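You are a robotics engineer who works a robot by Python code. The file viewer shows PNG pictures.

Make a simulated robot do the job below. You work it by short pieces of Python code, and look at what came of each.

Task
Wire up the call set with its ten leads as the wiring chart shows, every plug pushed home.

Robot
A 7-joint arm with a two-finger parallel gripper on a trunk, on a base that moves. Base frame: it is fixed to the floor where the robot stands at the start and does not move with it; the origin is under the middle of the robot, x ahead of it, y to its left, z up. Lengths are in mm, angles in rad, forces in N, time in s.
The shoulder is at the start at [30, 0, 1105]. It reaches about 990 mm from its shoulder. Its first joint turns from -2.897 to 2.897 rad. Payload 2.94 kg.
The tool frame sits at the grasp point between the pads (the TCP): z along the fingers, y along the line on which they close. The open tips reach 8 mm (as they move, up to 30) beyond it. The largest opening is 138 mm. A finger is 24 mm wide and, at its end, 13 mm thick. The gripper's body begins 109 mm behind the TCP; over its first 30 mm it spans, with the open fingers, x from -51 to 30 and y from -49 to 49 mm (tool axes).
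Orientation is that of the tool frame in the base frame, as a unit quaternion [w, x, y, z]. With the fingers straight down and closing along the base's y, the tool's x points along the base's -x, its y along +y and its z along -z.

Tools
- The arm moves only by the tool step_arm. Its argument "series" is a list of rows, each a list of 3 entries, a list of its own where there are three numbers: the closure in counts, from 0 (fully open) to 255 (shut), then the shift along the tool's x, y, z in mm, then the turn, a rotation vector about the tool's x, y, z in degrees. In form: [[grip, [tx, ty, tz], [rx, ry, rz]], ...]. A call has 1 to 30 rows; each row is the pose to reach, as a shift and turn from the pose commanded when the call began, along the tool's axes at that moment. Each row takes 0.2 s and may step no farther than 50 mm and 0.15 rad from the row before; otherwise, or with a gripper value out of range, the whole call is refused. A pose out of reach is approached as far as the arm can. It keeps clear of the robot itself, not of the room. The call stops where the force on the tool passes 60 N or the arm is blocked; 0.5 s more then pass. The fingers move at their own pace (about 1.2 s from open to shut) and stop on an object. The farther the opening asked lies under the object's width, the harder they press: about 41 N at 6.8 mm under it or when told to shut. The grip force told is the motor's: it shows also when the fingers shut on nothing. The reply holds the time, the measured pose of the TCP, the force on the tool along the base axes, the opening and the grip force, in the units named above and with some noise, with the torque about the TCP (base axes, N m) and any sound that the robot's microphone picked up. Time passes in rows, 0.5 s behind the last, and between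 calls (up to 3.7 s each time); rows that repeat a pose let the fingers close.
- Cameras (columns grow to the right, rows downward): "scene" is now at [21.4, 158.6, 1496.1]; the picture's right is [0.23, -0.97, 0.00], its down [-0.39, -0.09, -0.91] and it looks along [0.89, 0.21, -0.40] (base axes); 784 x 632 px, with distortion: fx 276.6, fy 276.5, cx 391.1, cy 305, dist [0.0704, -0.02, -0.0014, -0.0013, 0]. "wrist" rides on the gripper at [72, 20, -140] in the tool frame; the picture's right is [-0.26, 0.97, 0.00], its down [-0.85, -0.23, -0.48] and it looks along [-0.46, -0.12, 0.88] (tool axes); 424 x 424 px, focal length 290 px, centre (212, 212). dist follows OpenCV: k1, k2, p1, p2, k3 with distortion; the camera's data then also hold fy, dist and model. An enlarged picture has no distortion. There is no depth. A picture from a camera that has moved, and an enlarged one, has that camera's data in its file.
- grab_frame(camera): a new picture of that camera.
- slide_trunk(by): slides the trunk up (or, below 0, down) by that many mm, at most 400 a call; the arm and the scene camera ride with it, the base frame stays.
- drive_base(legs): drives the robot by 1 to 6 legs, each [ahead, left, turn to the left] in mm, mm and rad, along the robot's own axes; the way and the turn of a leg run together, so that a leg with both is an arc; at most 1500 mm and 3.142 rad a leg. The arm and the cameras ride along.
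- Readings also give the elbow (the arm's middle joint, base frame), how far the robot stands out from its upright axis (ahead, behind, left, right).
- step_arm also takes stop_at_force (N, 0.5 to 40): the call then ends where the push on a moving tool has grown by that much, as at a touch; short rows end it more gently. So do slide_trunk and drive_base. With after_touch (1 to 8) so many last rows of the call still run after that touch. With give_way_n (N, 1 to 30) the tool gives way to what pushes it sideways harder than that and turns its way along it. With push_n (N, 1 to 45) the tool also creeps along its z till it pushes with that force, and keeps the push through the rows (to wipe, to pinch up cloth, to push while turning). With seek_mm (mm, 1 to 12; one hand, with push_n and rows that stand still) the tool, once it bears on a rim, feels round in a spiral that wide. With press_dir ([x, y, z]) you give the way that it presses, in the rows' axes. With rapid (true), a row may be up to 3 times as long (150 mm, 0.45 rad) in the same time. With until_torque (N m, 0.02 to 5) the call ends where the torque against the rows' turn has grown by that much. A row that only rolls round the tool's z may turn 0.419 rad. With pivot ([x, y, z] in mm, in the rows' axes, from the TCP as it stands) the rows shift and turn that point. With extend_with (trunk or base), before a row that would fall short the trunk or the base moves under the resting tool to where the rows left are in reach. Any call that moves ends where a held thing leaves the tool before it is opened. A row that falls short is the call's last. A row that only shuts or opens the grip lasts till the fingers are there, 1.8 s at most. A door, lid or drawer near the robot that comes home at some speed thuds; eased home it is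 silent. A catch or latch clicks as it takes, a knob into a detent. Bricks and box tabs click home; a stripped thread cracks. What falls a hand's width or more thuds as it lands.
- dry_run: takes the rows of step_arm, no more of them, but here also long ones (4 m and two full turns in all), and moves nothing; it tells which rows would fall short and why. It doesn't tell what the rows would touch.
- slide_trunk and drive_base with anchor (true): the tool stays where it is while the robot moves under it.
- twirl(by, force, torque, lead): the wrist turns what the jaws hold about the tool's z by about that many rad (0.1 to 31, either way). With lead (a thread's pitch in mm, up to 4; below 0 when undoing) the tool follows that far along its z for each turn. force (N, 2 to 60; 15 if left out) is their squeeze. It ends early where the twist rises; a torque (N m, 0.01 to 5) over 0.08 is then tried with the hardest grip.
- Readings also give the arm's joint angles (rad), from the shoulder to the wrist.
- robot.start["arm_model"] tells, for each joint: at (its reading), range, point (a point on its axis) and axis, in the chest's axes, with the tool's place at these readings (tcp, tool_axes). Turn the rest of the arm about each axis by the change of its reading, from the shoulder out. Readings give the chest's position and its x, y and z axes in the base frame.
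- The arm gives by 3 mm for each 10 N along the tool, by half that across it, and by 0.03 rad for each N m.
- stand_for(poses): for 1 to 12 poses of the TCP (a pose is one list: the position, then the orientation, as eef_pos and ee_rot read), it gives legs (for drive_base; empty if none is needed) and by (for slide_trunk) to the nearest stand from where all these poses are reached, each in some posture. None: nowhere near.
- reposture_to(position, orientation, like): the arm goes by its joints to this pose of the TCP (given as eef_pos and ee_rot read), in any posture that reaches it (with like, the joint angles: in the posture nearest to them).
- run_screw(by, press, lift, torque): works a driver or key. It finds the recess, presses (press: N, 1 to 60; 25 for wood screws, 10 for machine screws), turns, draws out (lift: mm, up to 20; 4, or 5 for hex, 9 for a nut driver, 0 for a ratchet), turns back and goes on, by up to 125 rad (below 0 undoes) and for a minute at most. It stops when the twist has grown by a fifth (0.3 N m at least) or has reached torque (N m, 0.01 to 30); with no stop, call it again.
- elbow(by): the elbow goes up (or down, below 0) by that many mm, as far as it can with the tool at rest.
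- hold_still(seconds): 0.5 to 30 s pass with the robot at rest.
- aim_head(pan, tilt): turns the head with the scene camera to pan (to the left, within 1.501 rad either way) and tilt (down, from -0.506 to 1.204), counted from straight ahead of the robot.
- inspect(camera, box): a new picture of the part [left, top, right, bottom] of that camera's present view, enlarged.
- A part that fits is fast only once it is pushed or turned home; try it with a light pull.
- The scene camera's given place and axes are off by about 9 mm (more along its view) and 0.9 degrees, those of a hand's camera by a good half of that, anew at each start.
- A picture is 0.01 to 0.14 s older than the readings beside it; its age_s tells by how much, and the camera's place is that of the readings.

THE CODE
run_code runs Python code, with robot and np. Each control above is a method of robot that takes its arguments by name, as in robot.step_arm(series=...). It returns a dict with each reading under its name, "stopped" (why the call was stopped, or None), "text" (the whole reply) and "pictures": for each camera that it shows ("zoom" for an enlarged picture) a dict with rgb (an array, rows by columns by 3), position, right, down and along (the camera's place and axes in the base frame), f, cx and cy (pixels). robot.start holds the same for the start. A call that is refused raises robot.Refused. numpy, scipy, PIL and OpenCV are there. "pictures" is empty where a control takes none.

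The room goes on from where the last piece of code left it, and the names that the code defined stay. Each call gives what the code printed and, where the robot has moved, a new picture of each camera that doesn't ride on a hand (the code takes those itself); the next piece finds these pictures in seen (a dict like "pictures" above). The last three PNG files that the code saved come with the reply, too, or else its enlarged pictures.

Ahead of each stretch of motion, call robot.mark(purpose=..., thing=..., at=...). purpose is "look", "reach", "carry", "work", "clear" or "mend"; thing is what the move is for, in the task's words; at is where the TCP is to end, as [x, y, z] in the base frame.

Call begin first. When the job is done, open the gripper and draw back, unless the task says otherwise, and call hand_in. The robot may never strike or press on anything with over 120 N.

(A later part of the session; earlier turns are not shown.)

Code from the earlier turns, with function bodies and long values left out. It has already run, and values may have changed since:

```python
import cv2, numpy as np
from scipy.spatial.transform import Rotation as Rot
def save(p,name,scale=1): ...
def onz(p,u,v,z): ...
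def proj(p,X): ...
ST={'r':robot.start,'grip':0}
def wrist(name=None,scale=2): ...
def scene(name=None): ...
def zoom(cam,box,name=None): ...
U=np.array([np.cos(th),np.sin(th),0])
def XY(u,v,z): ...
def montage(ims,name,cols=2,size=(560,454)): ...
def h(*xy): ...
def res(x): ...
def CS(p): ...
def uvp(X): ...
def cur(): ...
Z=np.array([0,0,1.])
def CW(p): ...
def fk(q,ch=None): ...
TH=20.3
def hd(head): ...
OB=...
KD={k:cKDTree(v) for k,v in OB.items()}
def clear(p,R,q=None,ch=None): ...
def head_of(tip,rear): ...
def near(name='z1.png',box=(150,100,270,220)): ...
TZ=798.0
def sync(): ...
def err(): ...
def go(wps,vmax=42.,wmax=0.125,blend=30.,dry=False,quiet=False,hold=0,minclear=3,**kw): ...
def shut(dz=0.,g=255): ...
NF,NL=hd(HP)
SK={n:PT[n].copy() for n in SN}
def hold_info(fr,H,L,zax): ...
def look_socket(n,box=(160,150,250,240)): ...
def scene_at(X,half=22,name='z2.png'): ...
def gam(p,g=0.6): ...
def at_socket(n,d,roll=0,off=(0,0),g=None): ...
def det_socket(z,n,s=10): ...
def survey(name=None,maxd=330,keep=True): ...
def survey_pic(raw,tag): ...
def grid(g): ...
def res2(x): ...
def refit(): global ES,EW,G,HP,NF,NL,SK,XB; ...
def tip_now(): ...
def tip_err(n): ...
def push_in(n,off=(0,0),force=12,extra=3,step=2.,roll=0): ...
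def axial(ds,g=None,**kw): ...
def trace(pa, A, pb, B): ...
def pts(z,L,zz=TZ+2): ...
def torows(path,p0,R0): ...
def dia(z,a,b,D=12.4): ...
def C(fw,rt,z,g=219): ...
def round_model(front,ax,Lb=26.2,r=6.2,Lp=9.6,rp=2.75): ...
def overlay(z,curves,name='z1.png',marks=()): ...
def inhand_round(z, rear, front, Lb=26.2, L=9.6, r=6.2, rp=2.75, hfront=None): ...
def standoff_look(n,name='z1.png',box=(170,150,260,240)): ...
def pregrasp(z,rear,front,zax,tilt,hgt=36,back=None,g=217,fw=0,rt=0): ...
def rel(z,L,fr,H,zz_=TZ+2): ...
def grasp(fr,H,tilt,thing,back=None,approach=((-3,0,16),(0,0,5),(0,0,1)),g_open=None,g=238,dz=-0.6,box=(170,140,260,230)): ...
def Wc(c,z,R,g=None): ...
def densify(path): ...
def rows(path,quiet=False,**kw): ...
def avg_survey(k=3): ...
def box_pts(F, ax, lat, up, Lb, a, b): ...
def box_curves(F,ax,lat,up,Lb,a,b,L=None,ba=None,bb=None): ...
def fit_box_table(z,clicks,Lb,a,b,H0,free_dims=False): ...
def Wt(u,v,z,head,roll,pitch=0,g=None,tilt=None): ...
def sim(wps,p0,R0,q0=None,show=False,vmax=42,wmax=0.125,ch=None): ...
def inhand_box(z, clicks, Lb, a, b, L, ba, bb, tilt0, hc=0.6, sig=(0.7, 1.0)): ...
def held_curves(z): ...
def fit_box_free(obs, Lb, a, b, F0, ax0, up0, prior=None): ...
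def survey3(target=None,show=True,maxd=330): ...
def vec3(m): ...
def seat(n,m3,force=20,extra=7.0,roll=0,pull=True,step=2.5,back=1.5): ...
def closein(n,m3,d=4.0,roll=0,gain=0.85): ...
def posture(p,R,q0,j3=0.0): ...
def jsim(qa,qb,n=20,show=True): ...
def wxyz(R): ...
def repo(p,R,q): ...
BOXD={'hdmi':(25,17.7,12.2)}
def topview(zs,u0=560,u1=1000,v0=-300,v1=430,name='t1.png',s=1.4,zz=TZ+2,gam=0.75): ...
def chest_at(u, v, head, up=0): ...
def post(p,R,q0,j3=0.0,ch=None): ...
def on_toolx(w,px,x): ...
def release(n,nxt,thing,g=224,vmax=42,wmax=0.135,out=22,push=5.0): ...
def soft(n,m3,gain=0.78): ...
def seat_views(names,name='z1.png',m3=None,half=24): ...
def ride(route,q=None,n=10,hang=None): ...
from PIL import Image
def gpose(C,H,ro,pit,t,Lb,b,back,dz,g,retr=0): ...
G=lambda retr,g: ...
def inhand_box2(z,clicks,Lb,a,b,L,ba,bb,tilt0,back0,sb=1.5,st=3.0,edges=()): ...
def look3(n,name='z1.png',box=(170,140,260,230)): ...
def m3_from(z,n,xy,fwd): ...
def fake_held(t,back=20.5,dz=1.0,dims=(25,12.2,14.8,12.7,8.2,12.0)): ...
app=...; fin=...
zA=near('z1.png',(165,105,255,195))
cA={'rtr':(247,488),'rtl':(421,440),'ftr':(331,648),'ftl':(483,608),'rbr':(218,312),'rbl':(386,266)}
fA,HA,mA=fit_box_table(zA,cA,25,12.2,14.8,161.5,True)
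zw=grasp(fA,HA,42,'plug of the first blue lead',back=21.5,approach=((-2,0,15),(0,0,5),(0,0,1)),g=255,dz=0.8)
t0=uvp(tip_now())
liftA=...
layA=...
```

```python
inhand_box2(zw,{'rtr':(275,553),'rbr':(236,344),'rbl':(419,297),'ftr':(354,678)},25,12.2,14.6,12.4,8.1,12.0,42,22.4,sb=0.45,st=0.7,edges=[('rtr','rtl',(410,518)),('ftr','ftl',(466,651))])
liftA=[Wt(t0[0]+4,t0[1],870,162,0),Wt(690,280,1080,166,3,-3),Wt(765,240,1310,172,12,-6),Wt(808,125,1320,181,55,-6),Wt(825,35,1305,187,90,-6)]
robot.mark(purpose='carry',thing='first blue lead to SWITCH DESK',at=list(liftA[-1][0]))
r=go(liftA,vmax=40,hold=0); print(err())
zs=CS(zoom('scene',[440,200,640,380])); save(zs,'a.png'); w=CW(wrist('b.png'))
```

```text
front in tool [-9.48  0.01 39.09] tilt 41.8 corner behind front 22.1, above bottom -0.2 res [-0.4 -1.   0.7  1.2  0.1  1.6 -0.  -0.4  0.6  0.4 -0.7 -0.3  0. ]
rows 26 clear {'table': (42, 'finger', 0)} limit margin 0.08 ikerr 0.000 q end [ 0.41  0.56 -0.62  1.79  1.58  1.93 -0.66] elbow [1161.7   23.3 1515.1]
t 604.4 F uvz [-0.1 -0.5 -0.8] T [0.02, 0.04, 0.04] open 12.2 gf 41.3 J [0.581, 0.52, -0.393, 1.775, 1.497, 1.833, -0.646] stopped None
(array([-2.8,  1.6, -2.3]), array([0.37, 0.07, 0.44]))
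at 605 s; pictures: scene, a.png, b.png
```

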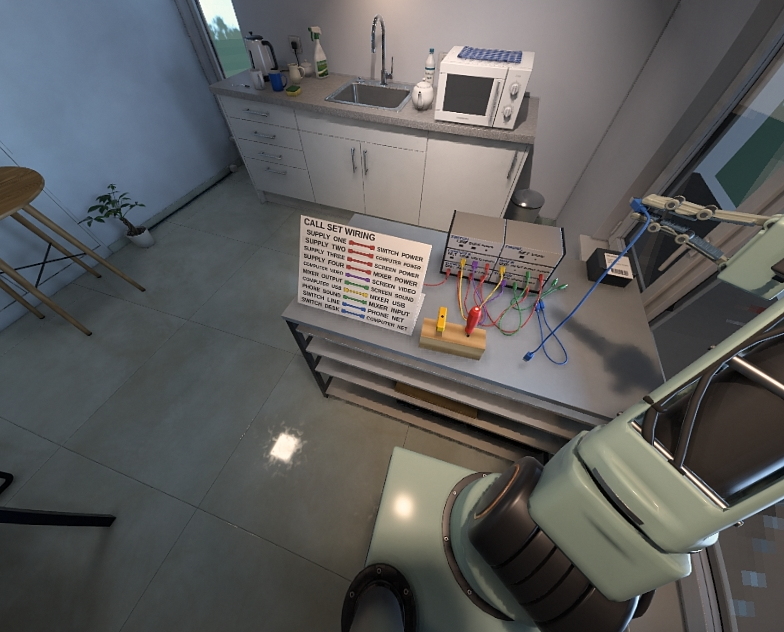

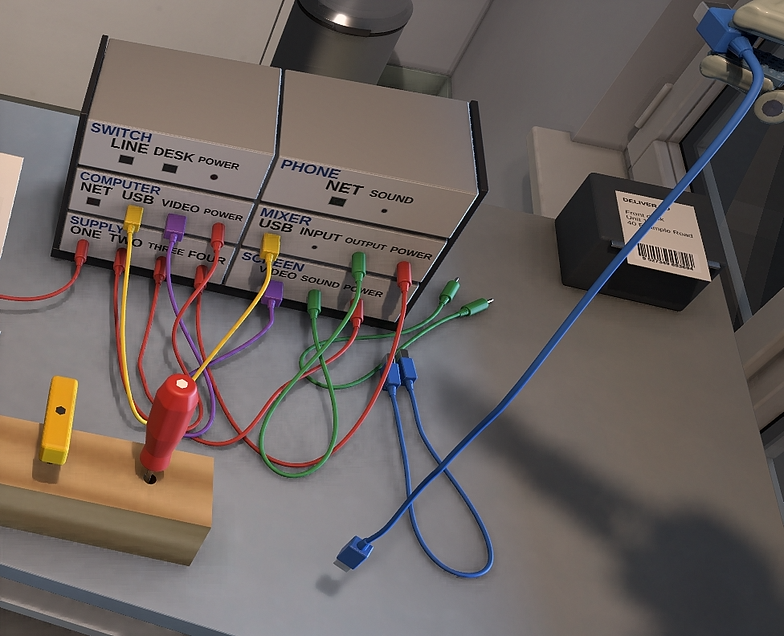

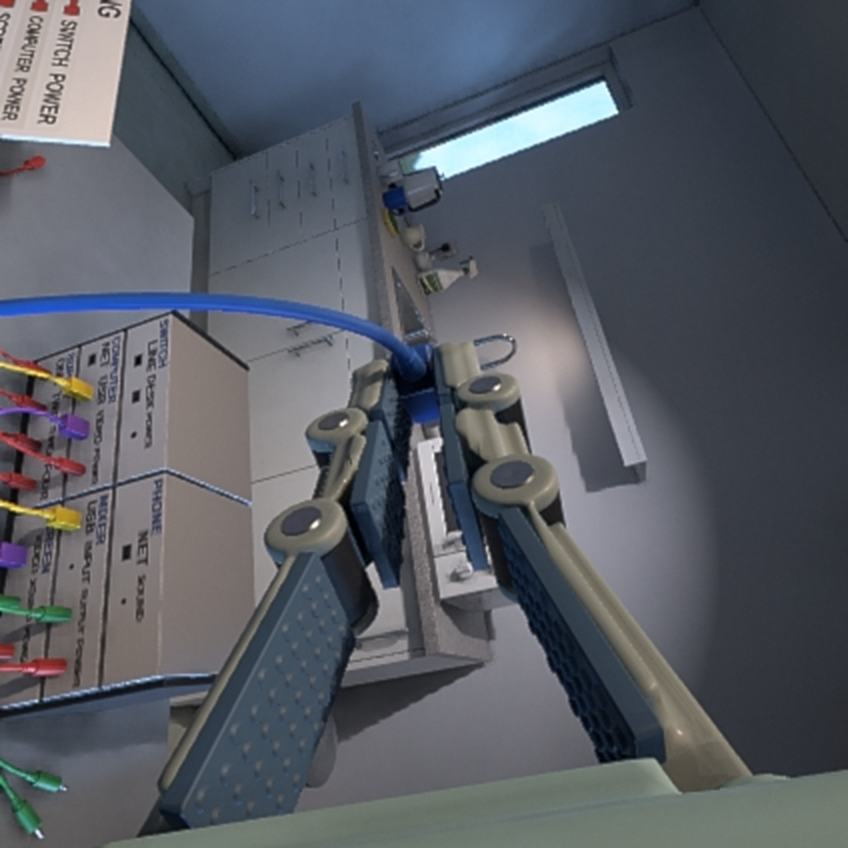

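```python
zs=CS(zoom('scene',[514,342,544,368])); save(zs,'a.png'); print(zs['rgb'].shape)
zr=CW(zoom('wrist',(0,60,44,104))); montage([zr],'b.png',1,(848,848))
print(uvp(zs['position']))
```

```text
(636, 784, 3)
[1406.9 -214.2 1584.2]
at 607 s; pictures: a.png, b.png
```

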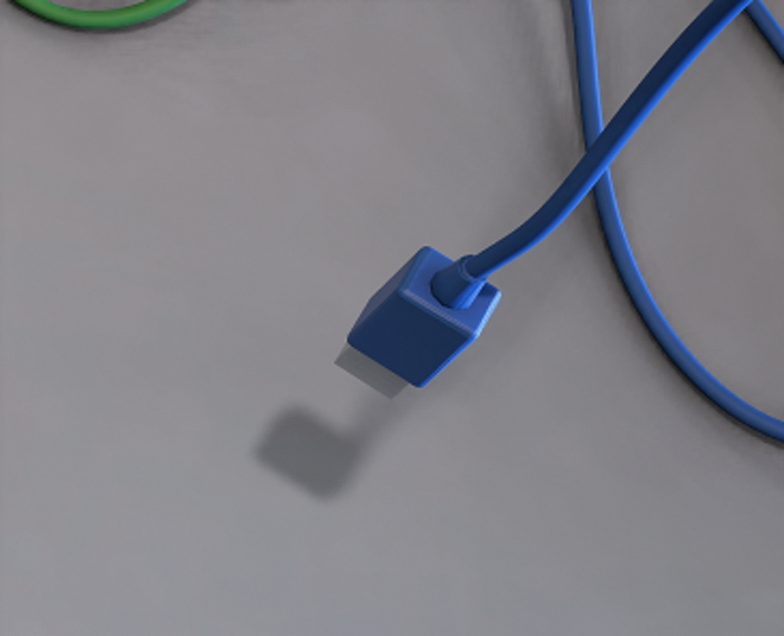

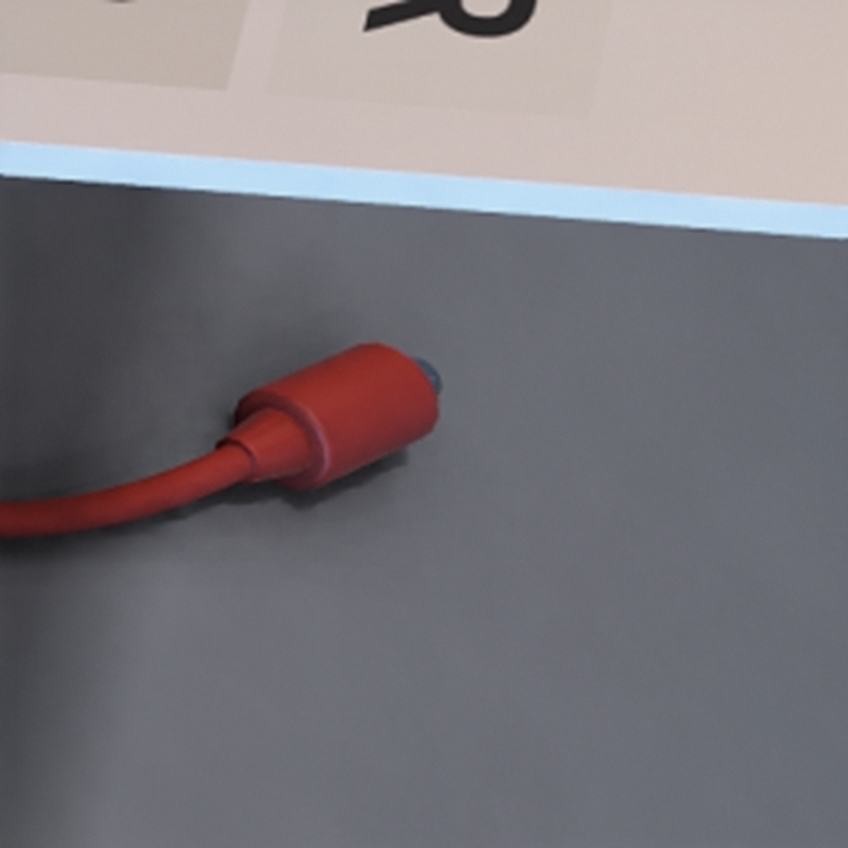

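```python
ch_={'rtl':(474,337),'rtr':(399,289),'rbl':(501,292),'rbr':(427,245),'ftl':(422,389),'ftr':(346,343)}
m=fit_box_free([(zs,ch_)],25,14.6,12.2,XY(915,35,840),-Z,U)
print('shadow',uvp(onz(zs,308,452,TZ)))
print([uvp(onz(zs,384,372,zz)).round() for zz in (815,830,845,860)])
a_=onz(zr,*h(283,440),TZ+6.2); b_=onz(zr,*h(400,390),TZ+6.2); print('red free',uvp(a_),uvp(b_),head_of(b_,a_))
```

```text
front [911.6  40.9 863.1] ax [-0.09  0.   -1.  ] up [ 0.93 -0.36 -0.08] rms 1.2
shadow [899.1  47.5 798. ]
[array([886.,  56., 815.]), array([896.,  50., 830.]), array([907.,  45., 845.]), array([917.,  40., 860.])]
red free [ 664.6 -550.2  804.2] [ 652.  -574.9  804.2] 243.03461920575518
at 607 s; pictures: none, as the robot has not moved
```

```python
for hh in (192,196,200):
    layA=[Wt(858,30,1292,hh,90,-6),Wt(858,30,1243,hh,90,-6),Wt(745,25,1150,hh+2,90,-4),Wt(680,-90,1040,192,90),at_socket('SW_DESK',40,90,off=(-8,16))]
    print(hh,sim(layA,*ST['cmd'])); p_=go(layA,dry=True)
```

```text
192 {'n': 14, 'lim': 0.09, 'dq': 0.11, 'tot': 3.9, 'em': 0.0, 'cl': {'red': (21, 'cam', 13)}, 'q': array([ 0.3 ,  1.3 , -0.02,  1.49,  2.  ,  1.44, -1.24]), 'elbow': array([1011.,   14., 1289.])}
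rows 14 clear {'red': (21, 'cam', 13)} limit margin 0.09 ikerr 0.000 q end [ 0.3   1.3  -0.02  1.49  2.    1.44 -1.24] elbow [1010.6   13.8 1289.4]
every row is in reach
196 {'n': 15, 'lim': 0.04, 'dq': 0.12, 'tot': 4.2, 'em': 0.0, 'cl': {'red': (21, 'cam', 14)}, 'q': array([ 0.3 ,  1.3 , -0.02,  1.49,  2.  ,  1.44, -1.24]), 'elbow': array([1011.,   15., 1289.])}
rows 15 clear {'red': (21, 'cam', 14)} limit margin 0.04 ikerr 0.000 q end [ 0.3   1.3  -0.02  1.49  2.    1.44 -1.24] elbow [1010.8   14.7 1289.4]
every row is in reach
200 {'n': 15, 'lim': 0.0, 'dq': 0.13, 'tot': 4.5, 'em': 0.001, 'cl': {'red': (21, 'cam', 14)}, 'q': array([ 0.31,  1.3 , -0.01,  1.49,  1.99,  1.43, -1.24]), 'elbow': array([1011.,   17., 1289.])}
rows 15 clear {'red': (21, 'cam', 14)} limit margin 0.00 ikerr 0.001 q end [ 0.31  1.3  -0.01  1.49  1.99  1.43 -1.24] elbow [1011.2   16.6 1289.4]
every row is in reach
at 607 s; pictures: scene
```

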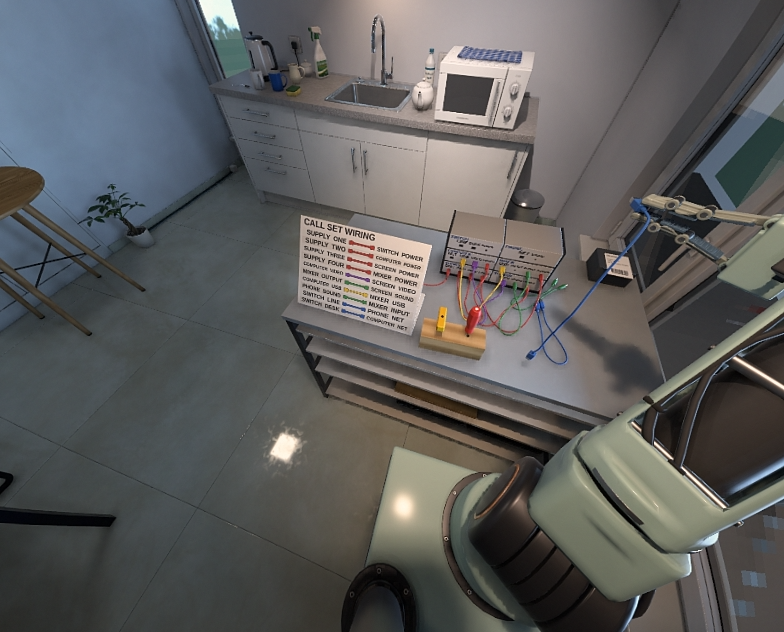

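```python
hh=195
layA=[Wt(856,28,1290,hh,90,-6),Wt(856,28,1243,hh,90,-6),Wt(745,25,1145,hh+2,90,-4),Wt(675,-85,1030,192,90),at_socket('SW_DESK',30,90,off=(-14,12)),at_socket('SW_DESK',9,90)]
robot.mark(purpose='carry',thing='first blue lead to SWITCH DESK',at=list(layA[-1][0]))
r=go(layA,vmax=32,blend=24,hold=2); print(err())
z,m3=look3('SW_DESK')
zs=CS(zoom('scene',[440,230,600,380])); save(zs,'a.png')
```

```text
rows 21 clear {'stack': (45, 'finger', 18), 'red': (36, 'cam', 17)} limit margin 0.06 ikerr 0.000 q end [ 0.28  1.38 -0.01  1.33  2.01  1.39 -1.18] elbow [1005.2    7.9 1260.8]
t 611.3 F uvz [0.4 0.5 0.4] T [0.0, 0.02, -0.05] open 12.2 gf 41.3 J [0.435, 1.396, 0.213, 1.33, 1.831, 1.243, -1.232] stopped None
   >> mean force: [-0.37, -0.15, 0.15]
(array([-0.4,  1.6, -1.8]), array([-0.09, -0.04,  0.08]))
panel offset fwd,left,up [-1.13  0.48  1.2 ] {'SW_LINE': 0.18, 'CO_NET': 0.18}
tip vs socket [-7.49 -2.08 -2.94]
at 611 s; pictures: scene, z1.png, a.png
```

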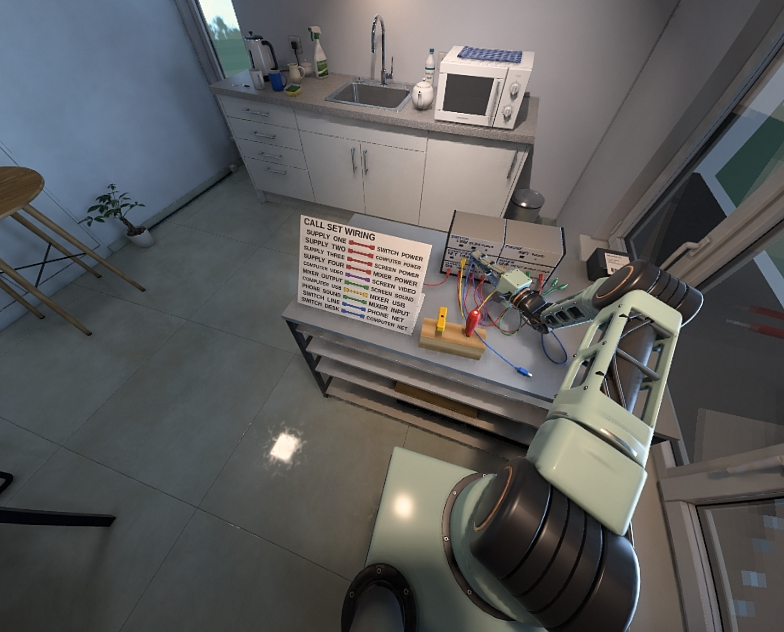

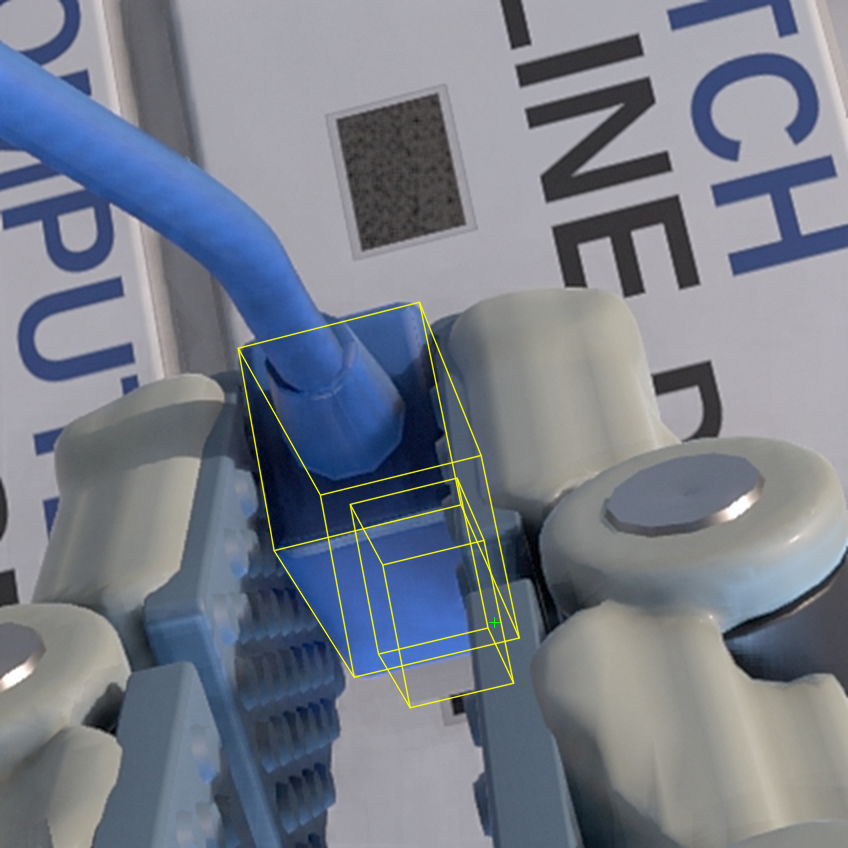

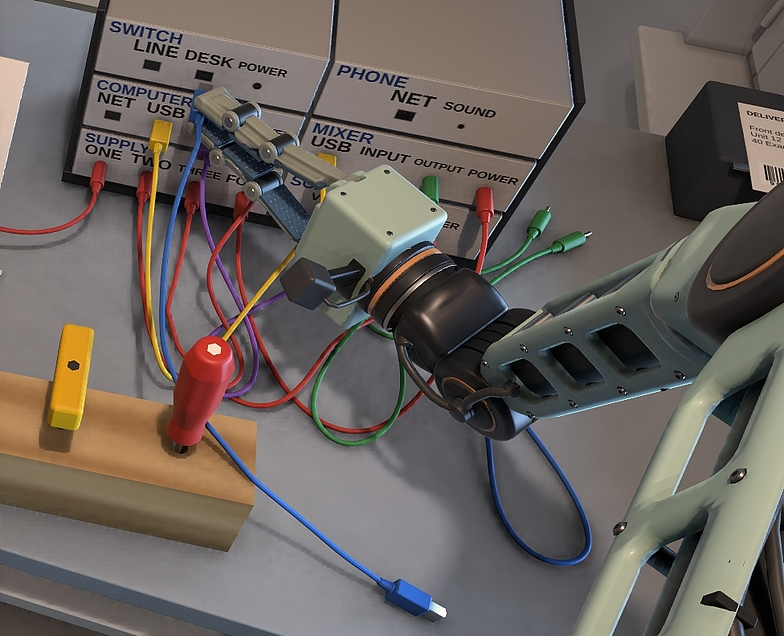

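```python
z,m3=closein('SW_DESK',m3,d=4.5,roll=90,gain=0.8)
zs=CS(zoom('scene',[510,360,540,384])); save(zs,'a.png')
```

```text
panel offset fwd,left,up [-0.    0.55  1.3 ] {'CO_NET': 0.0}
tip vs socket [-5.85 -1.15 -0.13]
at 612 s; pictures: scene, z1.png, a.png
```

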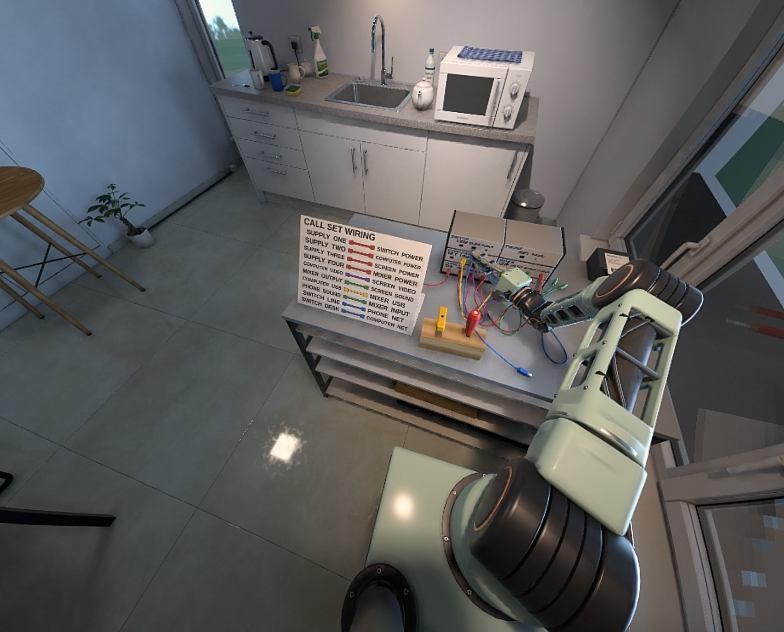

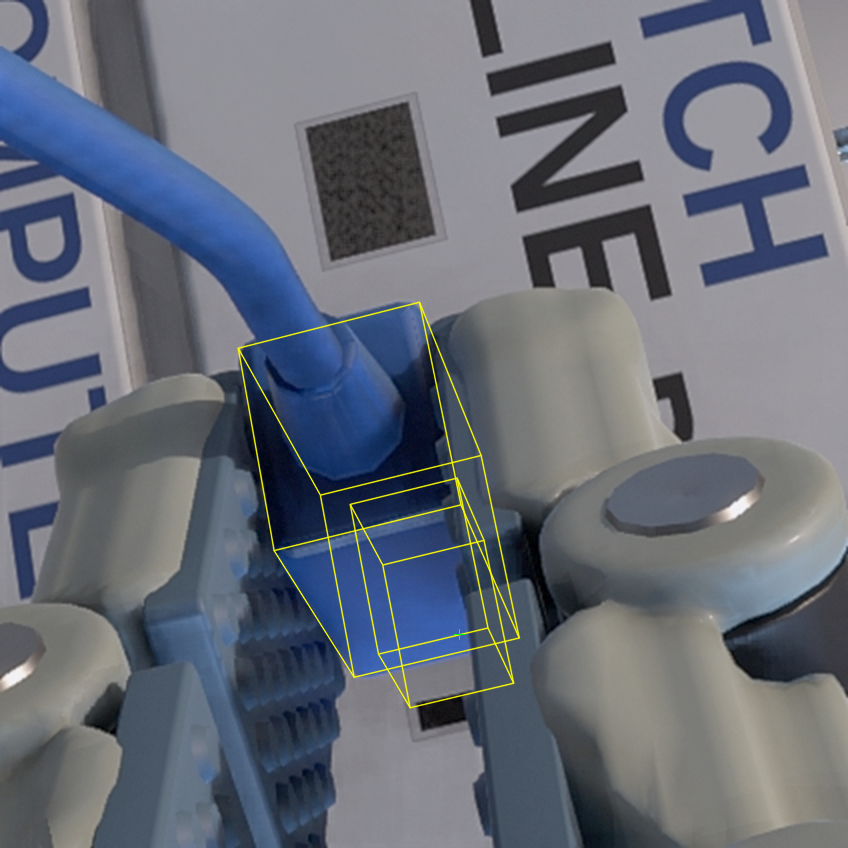

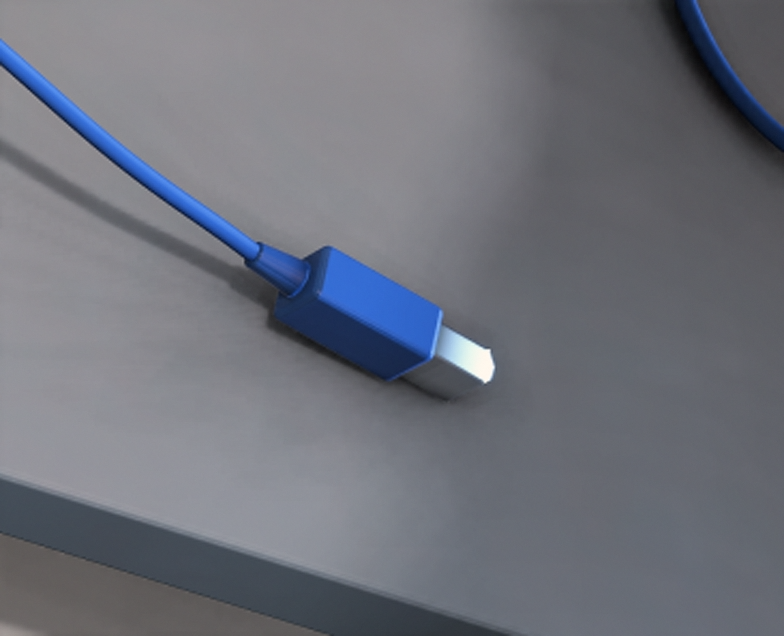

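```python
c2={'rtl':(328,244),'rtr':(312,291),'ftl':(443,311),'ftr':(432,358),'rbr':(271,318),'fbr':(390,382)}
f2,l2=hd(65)
for a_,b_ in ((12.2,14.6),(14.6,12.2)):
    m=fit_box_free([(zs,c2)],25,a_,b_,XY(955,45,806),f2,Z)
    e=Rot.from_matrix(np.c_[m[1],m[2],m[3]]).as_euler('ZYX',degrees=True); print('head',round(e[0]-TH,1),'pitch',round(-e[1],1),'roll',round(e[2],1))
print(uvp(onz(zs,390,382,TZ)),uvp(onz(zs,450,400,TZ+1)))
# socket offset from the neighbour's corners
mL=m3_from(z,'SW_LINE',((305+409+436+331)/4,(128+102+235+261)/4),-1.1); print(mL, tip_err('SW_DESK')-mL)
```

```text
front [933.4  56.3 803.1] ax [ 0.17  0.97 -0.17] up [0.02 0.17 0.98] rms 1.4
head 80.2 pitch -10.0 roll -0.4
front [926.7  60.2 791.8] ax [ 0.21  0.96 -0.17] up [-0.1   0.19  0.98] rms 3.7
head 77.7 pitch -9.6 roll -7.8
[939.9  53.5 798. ] [940.4  64.6 799. ]
[-1.1    -0.6289  1.6859] [-4.75    0.0289 -0.5159]
at 612 s; pictures: none, as the robot has not moved
```

```python
q=np.array(ST['r']['joint angles']); 
zs=CS(zoom('scene',[455,265,575,365])); im=zs['rgb'].copy(); im=(255*(im/255.)**0.65).astype(np.uint8)
_,_,P,A=fk(q)
def circ(c,r,col):
    u_,v_=proj(zs,c); d=(c-zs['position'])@zs['along']; cv2.circle(im,(int(u_),int(v_)),int(zs['f']*r/d),col,1,cv2.LINE_AA)
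for s_ in (-25,0,25): circ(P[5]+A[5]*s_,48,(255,255,0))
p,R=cur(); circ(p+R.apply([84,23,-150]),30,(0,255,255)); circ(p+R.apply([0,0,-205]),44,(0,255,255))
for a,b in [((874,-76),(952,-76)),((874,-76),(874,-277)),((952,-76),(952,-277))]:
    for zz in (856,798): cv2.line(im,tuple(int(x) for x in proj(zs,XY(*a,zz))),tuple(int(x) for x in proj(zs,XY(*b,zz))),(0,255,0),1)
Image.fromarray(im).resize((1176,954),Image.LANCZOS).save('a.png')
for j3 in (-0.2,0.1,0.4):
    for d in (9,-12.4):
        p,R,g=at_socket('CO_NET',d,90); q2,e_=post(p,R,q,j3); print(j3,d,{k:v for k,v in clear(p,R,q2).items() if v[0]<45},q2.round(2),uvp(fk(q2)[2][5]).round())
```

```text
-0.2 9 {'block': (12, 'j6'), 'red': (33, 'cam'), 'yel': (33, 'cam'), 'table': (41, 'j6')} [ 0.04  1.54 -0.2   1.23  2.3   1.47 -1.16] [835. -16. 897.]
-0.2 -12.4 {'stack': (23, 'finger'), 'block': (22, 'j6'), 'red': (44, 'fore'), 'table': (39, 'j6')} [ 0.04  1.57 -0.2   1.12  2.3   1.42 -1.1 ] [814. -17. 897.]
0.1 9 {'block': (13, 'j6'), 'red': (33, 'cam'), 'yel': (33, 'cam'), 'table': (43, 'j6')} [ 0.24  1.53  0.1   1.23  2.04  1.3  -1.28] [835. -16. 897.]
0.1 -12.4 {'stack': (23, 'finger'), 'block': (22, 'j6'), 'table': (42, 'j6')} [ 0.23  1.56  0.1   1.12  2.02  1.26 -1.21] [814. -17. 897.]
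0.4 9 {'block': (13, 'j6'), 'red': (33, 'cam'), 'yel': (33, 'cam')} [ 0.43  1.58  0.4   1.23  1.77  1.1  -1.35] [835. -16. 897.]
0.4 -12.4 {'stack': (23, 'finger'), 'block': (22, 'j6'), 'table': (43, 'j6')} [ 0.41  1.61  0.4   1.12  1.75  1.08 -1.28] [814. -17. 897.]
at 612 s; pictures: a.png
```

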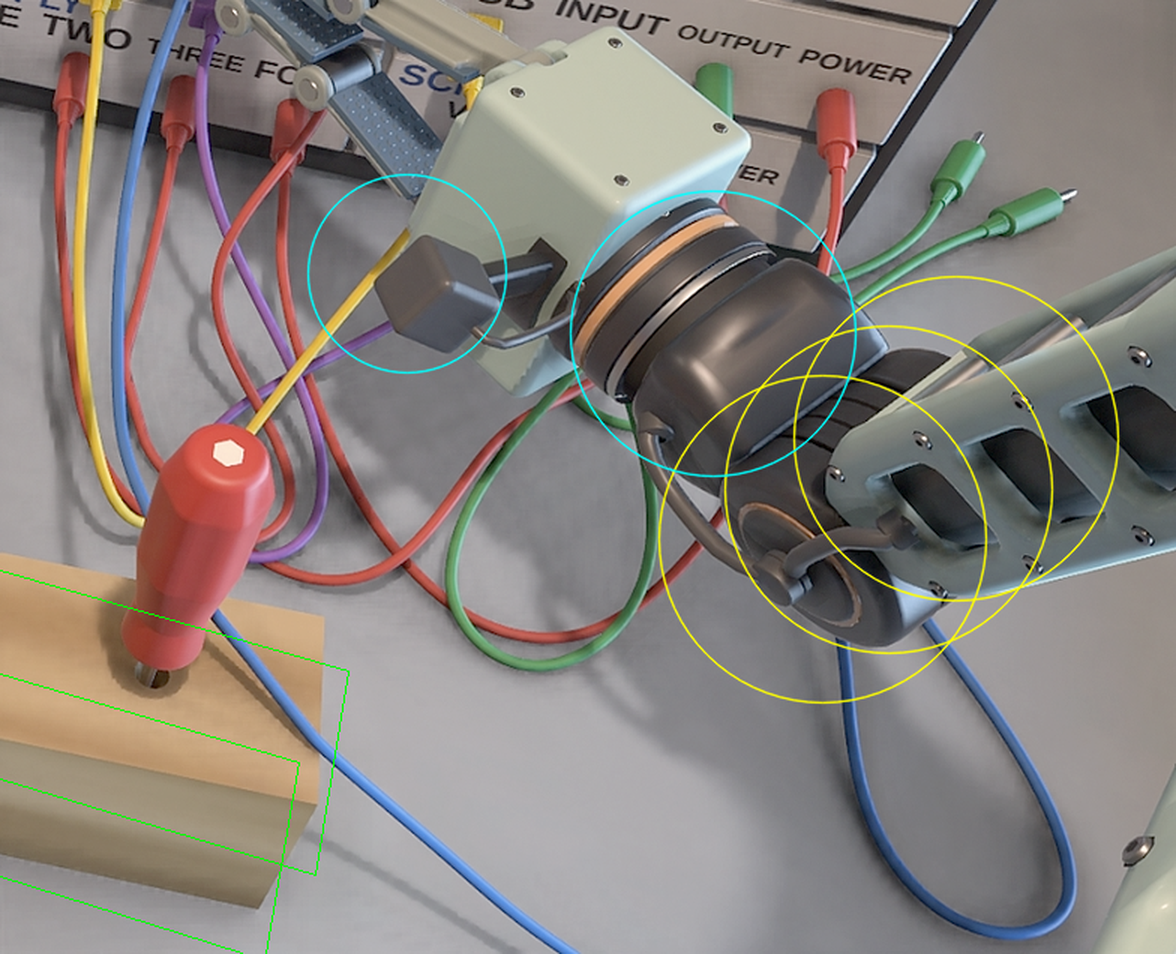

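```python
k_=lambda x,y:(x/1.5,y/1.5)
b0=onz(zs,*k_(260,908),TZ); print('front right bottom',uvp(b0))
best=min(np.arange(820,880,0.5),key=lambda zz:np.linalg.norm(proj(zs,np.r_[b0[:2],zz])-k_(316,805))); print('top',best)
cR_=onz(zs,*k_(324,617),best); cF_=onz(zs,*k_(316,805),best); cL_=onz(zs,*k_(0,553),best); print(uvp(cR_),uvp(cF_),uvp(cL_))
print('driver hole',uvp(onz(zs,*k_(153,672),best)))
e1=(cL_-cR_)/np.linalg.norm(cL_-cR_); e2=(cF_-cR_); w2=np.linalg.norm(e2); e2/=w2
pts_=np.array([cR_+e1*a+e2*b-Z*c for a in np.arange(0,196,5) for b in np.linspace(0,w2,14) for c in (0,15,30,45)])
from scipy.spatial import cKDTree
OB['block']=pts_; KD['block']=cKDTree(pts_)
for j3 in (0.1,0.4):
    for d in (9,-12.4):
        p,R,g=at_socket('CO_NET',d,90); q2,e_=post(p,R,q,j3); print(j3,d,{k:v for k,v in clear(p,R,q2).items() if v[0]<45})
```

```text
front right bottom [933.7 -80.6 798. ]
top 866.0
[863.1 -88.  866. ] [933.7 -81.1 866. ] [ 874.1 -191.9  866. ]
driver hole [ 902.8 -136.6  866. ]
0.1 9 {'block': (14, 'j6'), 'red': (33, 'cam'), 'yel': (33, 'cam'), 'table': (43, 'j6')}
0.1 -12.4 {'stack': (23, 'finger'), 'block': (19, 'j6'), 'table': (42, 'j6')}
0.4 9 {'block': (14, 'j6'), 'red': (33, 'cam'), 'yel': (33, 'cam')}
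0.4 -12.4 {'stack': (23, 'finger'), 'block': (19, 'j6'), 'table': (43, 'j6')}
at 612 s; pictures: none, as the robot has not moved
```

```python
wps=[at_socket('SW_DESK',9,90,off=(25,0)),at_socket('CO_NET',9,90,off=(2,42)),at_socket('CO_NET',8,90,off=(0.5,10)),at_socket('CO_NET',8,90)]
print(sim(wps,*ST['cmd']))
robot.mark(purpose='carry',thing='first blue lead to COMPUTER NET',at=list(wps[-1][0]))
r=go(wps,vmax=22,blend=14,hold=2); print(err())
z,m3=look3('CO_NET'); w=CW(wrist('b.png'))
zs=CS(zoom('scene',[440,240,540,330])); save(zs,'a.png')
```

```text
{'n': 4, 'lim': 0.51, 'dq': 0.08, 'tot': 0.7, 'em': 0.0, 'cl': {'block': (14, 'j6', 3), 'red': (33, 'cam', 1), 'yel': (33, 'cam', 2), 'table': (44, 'j6', 3)}, 'q': array([ 0.34,  1.55,  0.26,  1.22,  1.9 ,  1.2 , -1.32]), 'elbow': array([1008.,   20., 1200.])}
rows 9 clear {'stack': (43, 'finger', 0), 'block': (14, 'j6', 6), 'red': (33, 'cam', 2), 'yel': (33, 'cam', 4), 'table': (44, 'j6', 6)} limit margin 0.51 ikerr 0.000 q end [ 0.34  1.55  0.26  1.22  1.9   1.2  -1.32] elbow [1008.1   19.9 1200.3]
t 613.9 F uvz [ 0.3 -1.2  0.8] T [0.05, 0.01, 0.0] open 12.2 gf 40.5 J [0.349, 1.546, 0.265, 1.227, 1.888, 1.192, -1.319] stopped None
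   >> mean force: [0.36, -0.03, 0.36]
(array([-1.6,  1.2, -0.5]), array([ 0.13, -0.09,  0.03]))
panel offset fwd,left,up [-0.1  -0.36  0.61] {'SW_LINE': 0.07, 'SW_DESK': 0.06, 'SW_POWER': 0.04}
tip vs socket [-6.34 -0.97 -1.22]
at 614 s; pictures: scene, z1.png, b.png, a.png
```

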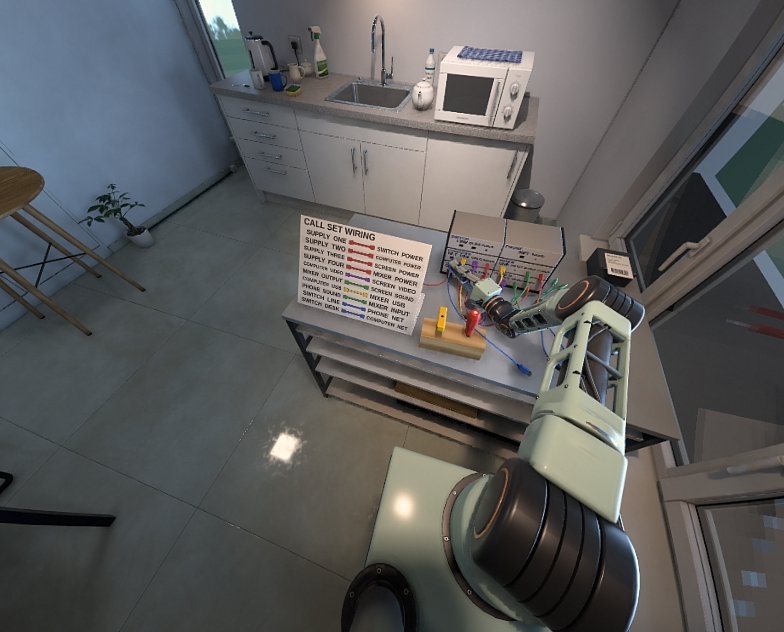

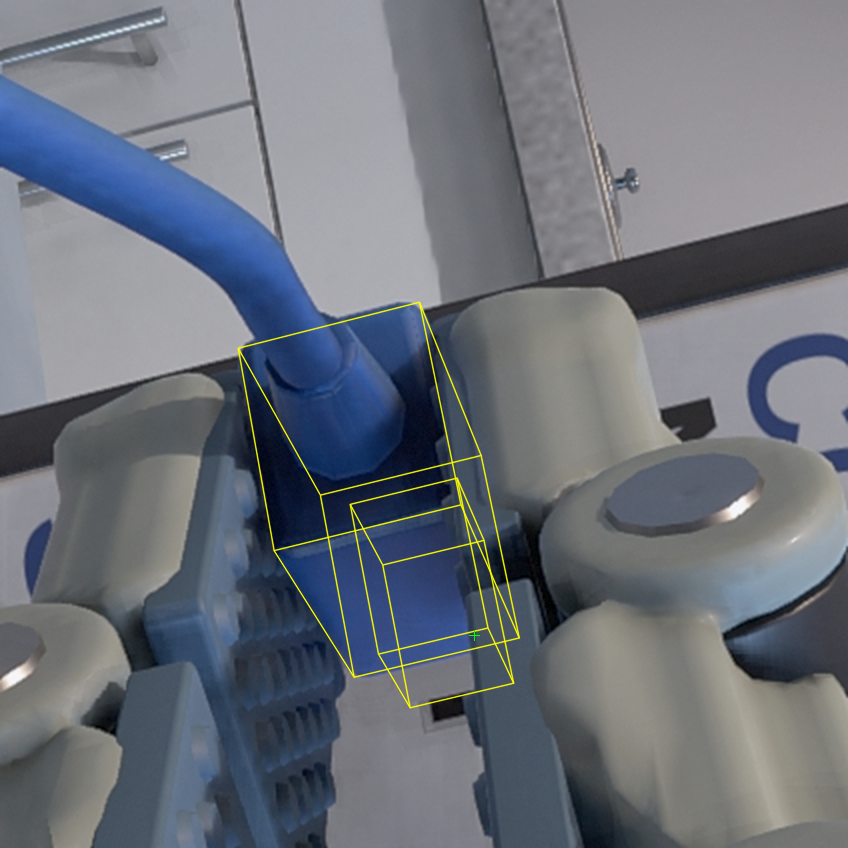

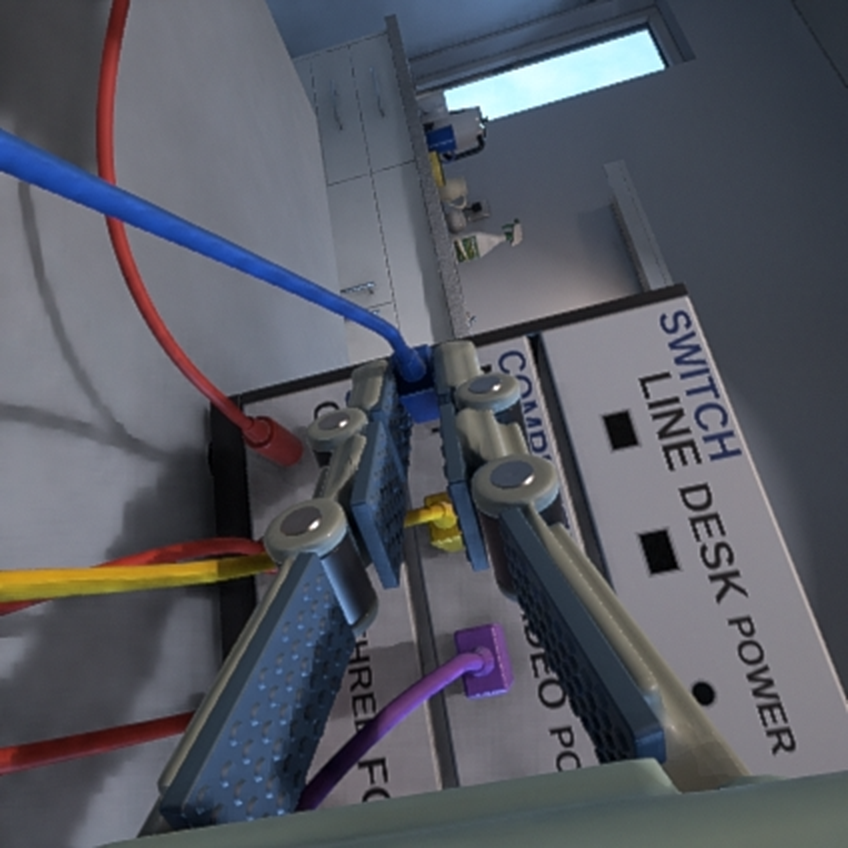

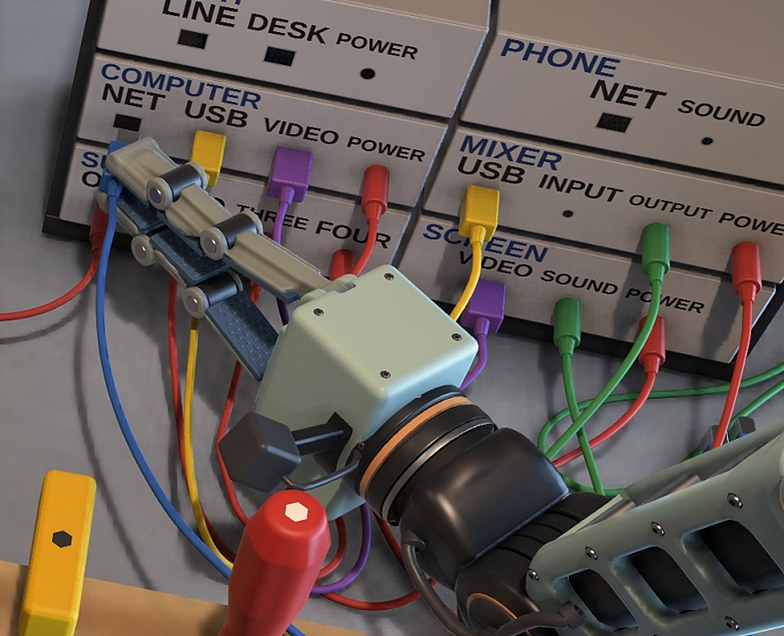

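```python
ok=seat('CO_NET',soft('CO_NET',m3,0.85),force=20,roll=90,back=1.3)
z,m3b=look3('CO_NET'); w=CW(wrist('b.png'))
```

```text
t 616.6 F uvz [12.8  1.5  1.7] T [-0.17, 0.1, 0.01] open 12.2 gf 40.7 J [0.328, 1.585, 0.267, 1.117, 1.868, 1.175, -1.246] stopped None
pushed: tip [10.68  0.82  0.34] no snap
panel offset fwd,left,up [-1.23 -0.59  0.92] {'SW_LINE': 0.07, 'SW_DESK': 0.07}
tip vs socket [12.12  0.85 -0.16]
at 617 s; pictures: scene, z1.png, b.png
```

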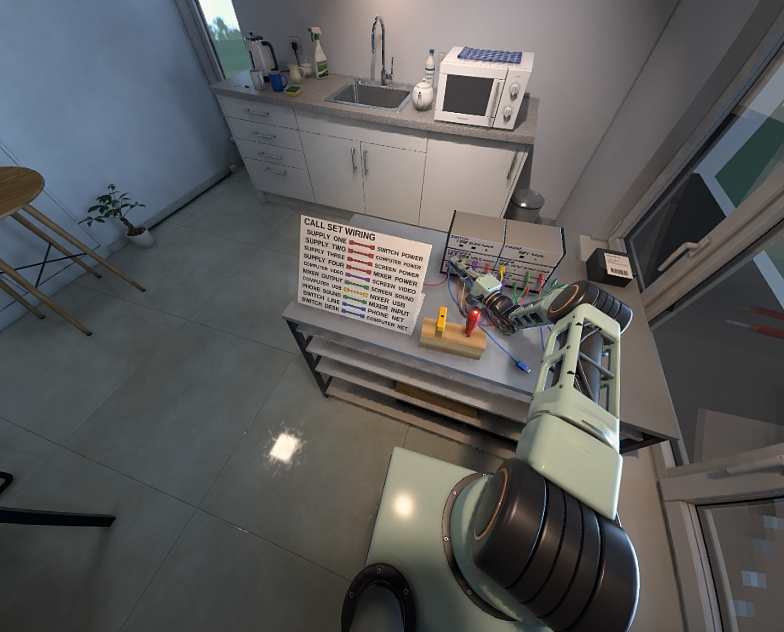

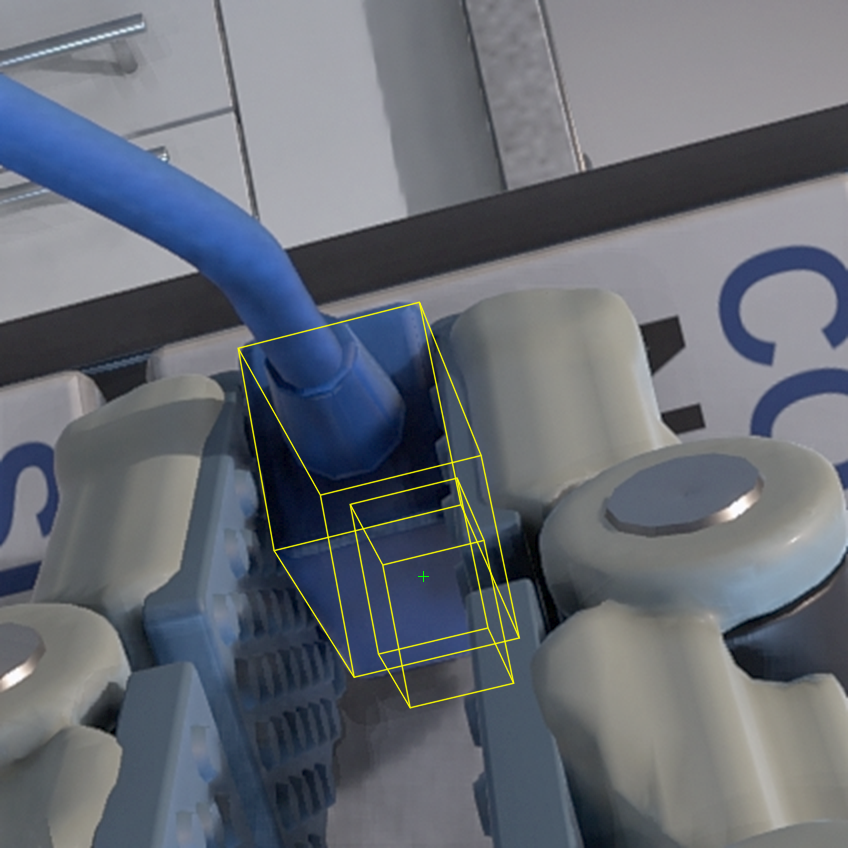

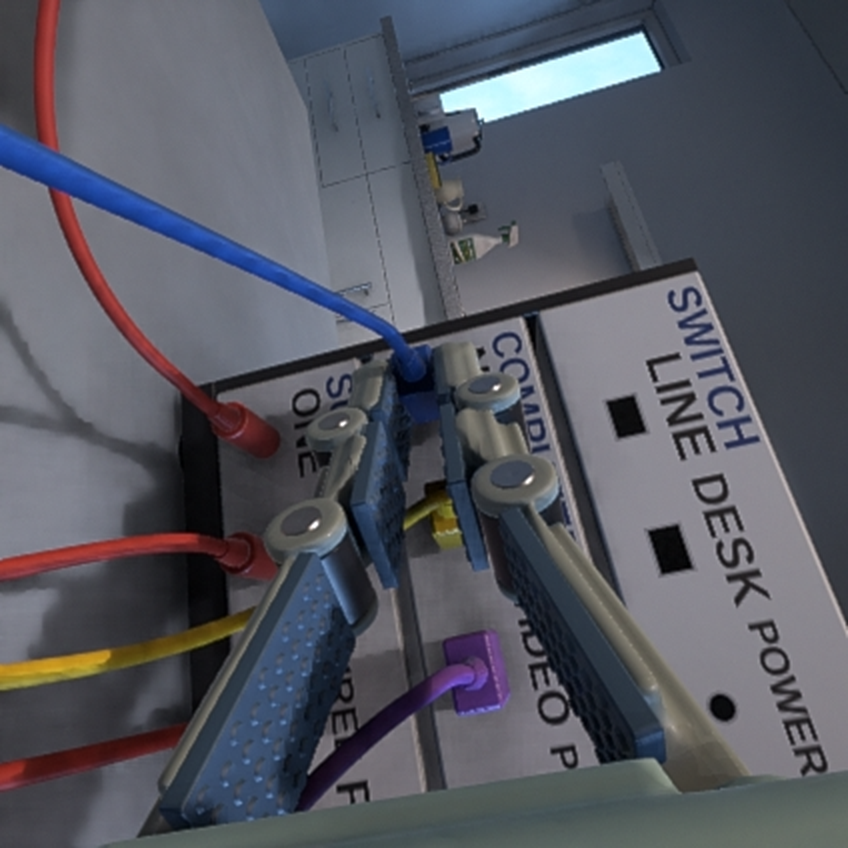

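```python
r=ST['r']; F=np.array(r['wrist_force']); T=np.array(r['torque']); p,R=cur()
for nm,X in (('plug front',SK['CO_NET']),('yellow rear corner, low',SK['CO_USB']-NF*25+NL*7-Z*6),('yellow boot',SK['CO_USB']-NF*35-Z*6)):
    print(nm,(np.cross(X-p,F)/1000).round(3))
print('measured',T,F, 'cmd-meas along',(ST['cmd'][0]-p)@NF)
s=CS(scene()); u_,v_=proj(s,SK['CO_NET']-NF*14); zs=CS(zoom('scene',[u_-12,v_-10,u_+18,v_+14])); 
Image.fromarray((255*(zs['rgb']/255.)**0.6).astype(np.uint8)).save('a.png')
zw=CW(zoom('wrist',(190,225,255,290))); overlay(zw,box_curves(SK['CO_USB']+vec3(m3b),NF,NL,Z,*BOXD['usb']),'b.png')
```

```text
plug front [-0.055  0.033  0.261]
yellow rear corner, low [ 0.051 -0.052 -0.168]
yellow boot [ 0.069 -0.063 -0.249]
measured [-0.17  0.1   0.01] [11.5  5.9  1.7] cmd-meas along 6.769195154555843
at 617 s; pictures: a.png, b.png
```

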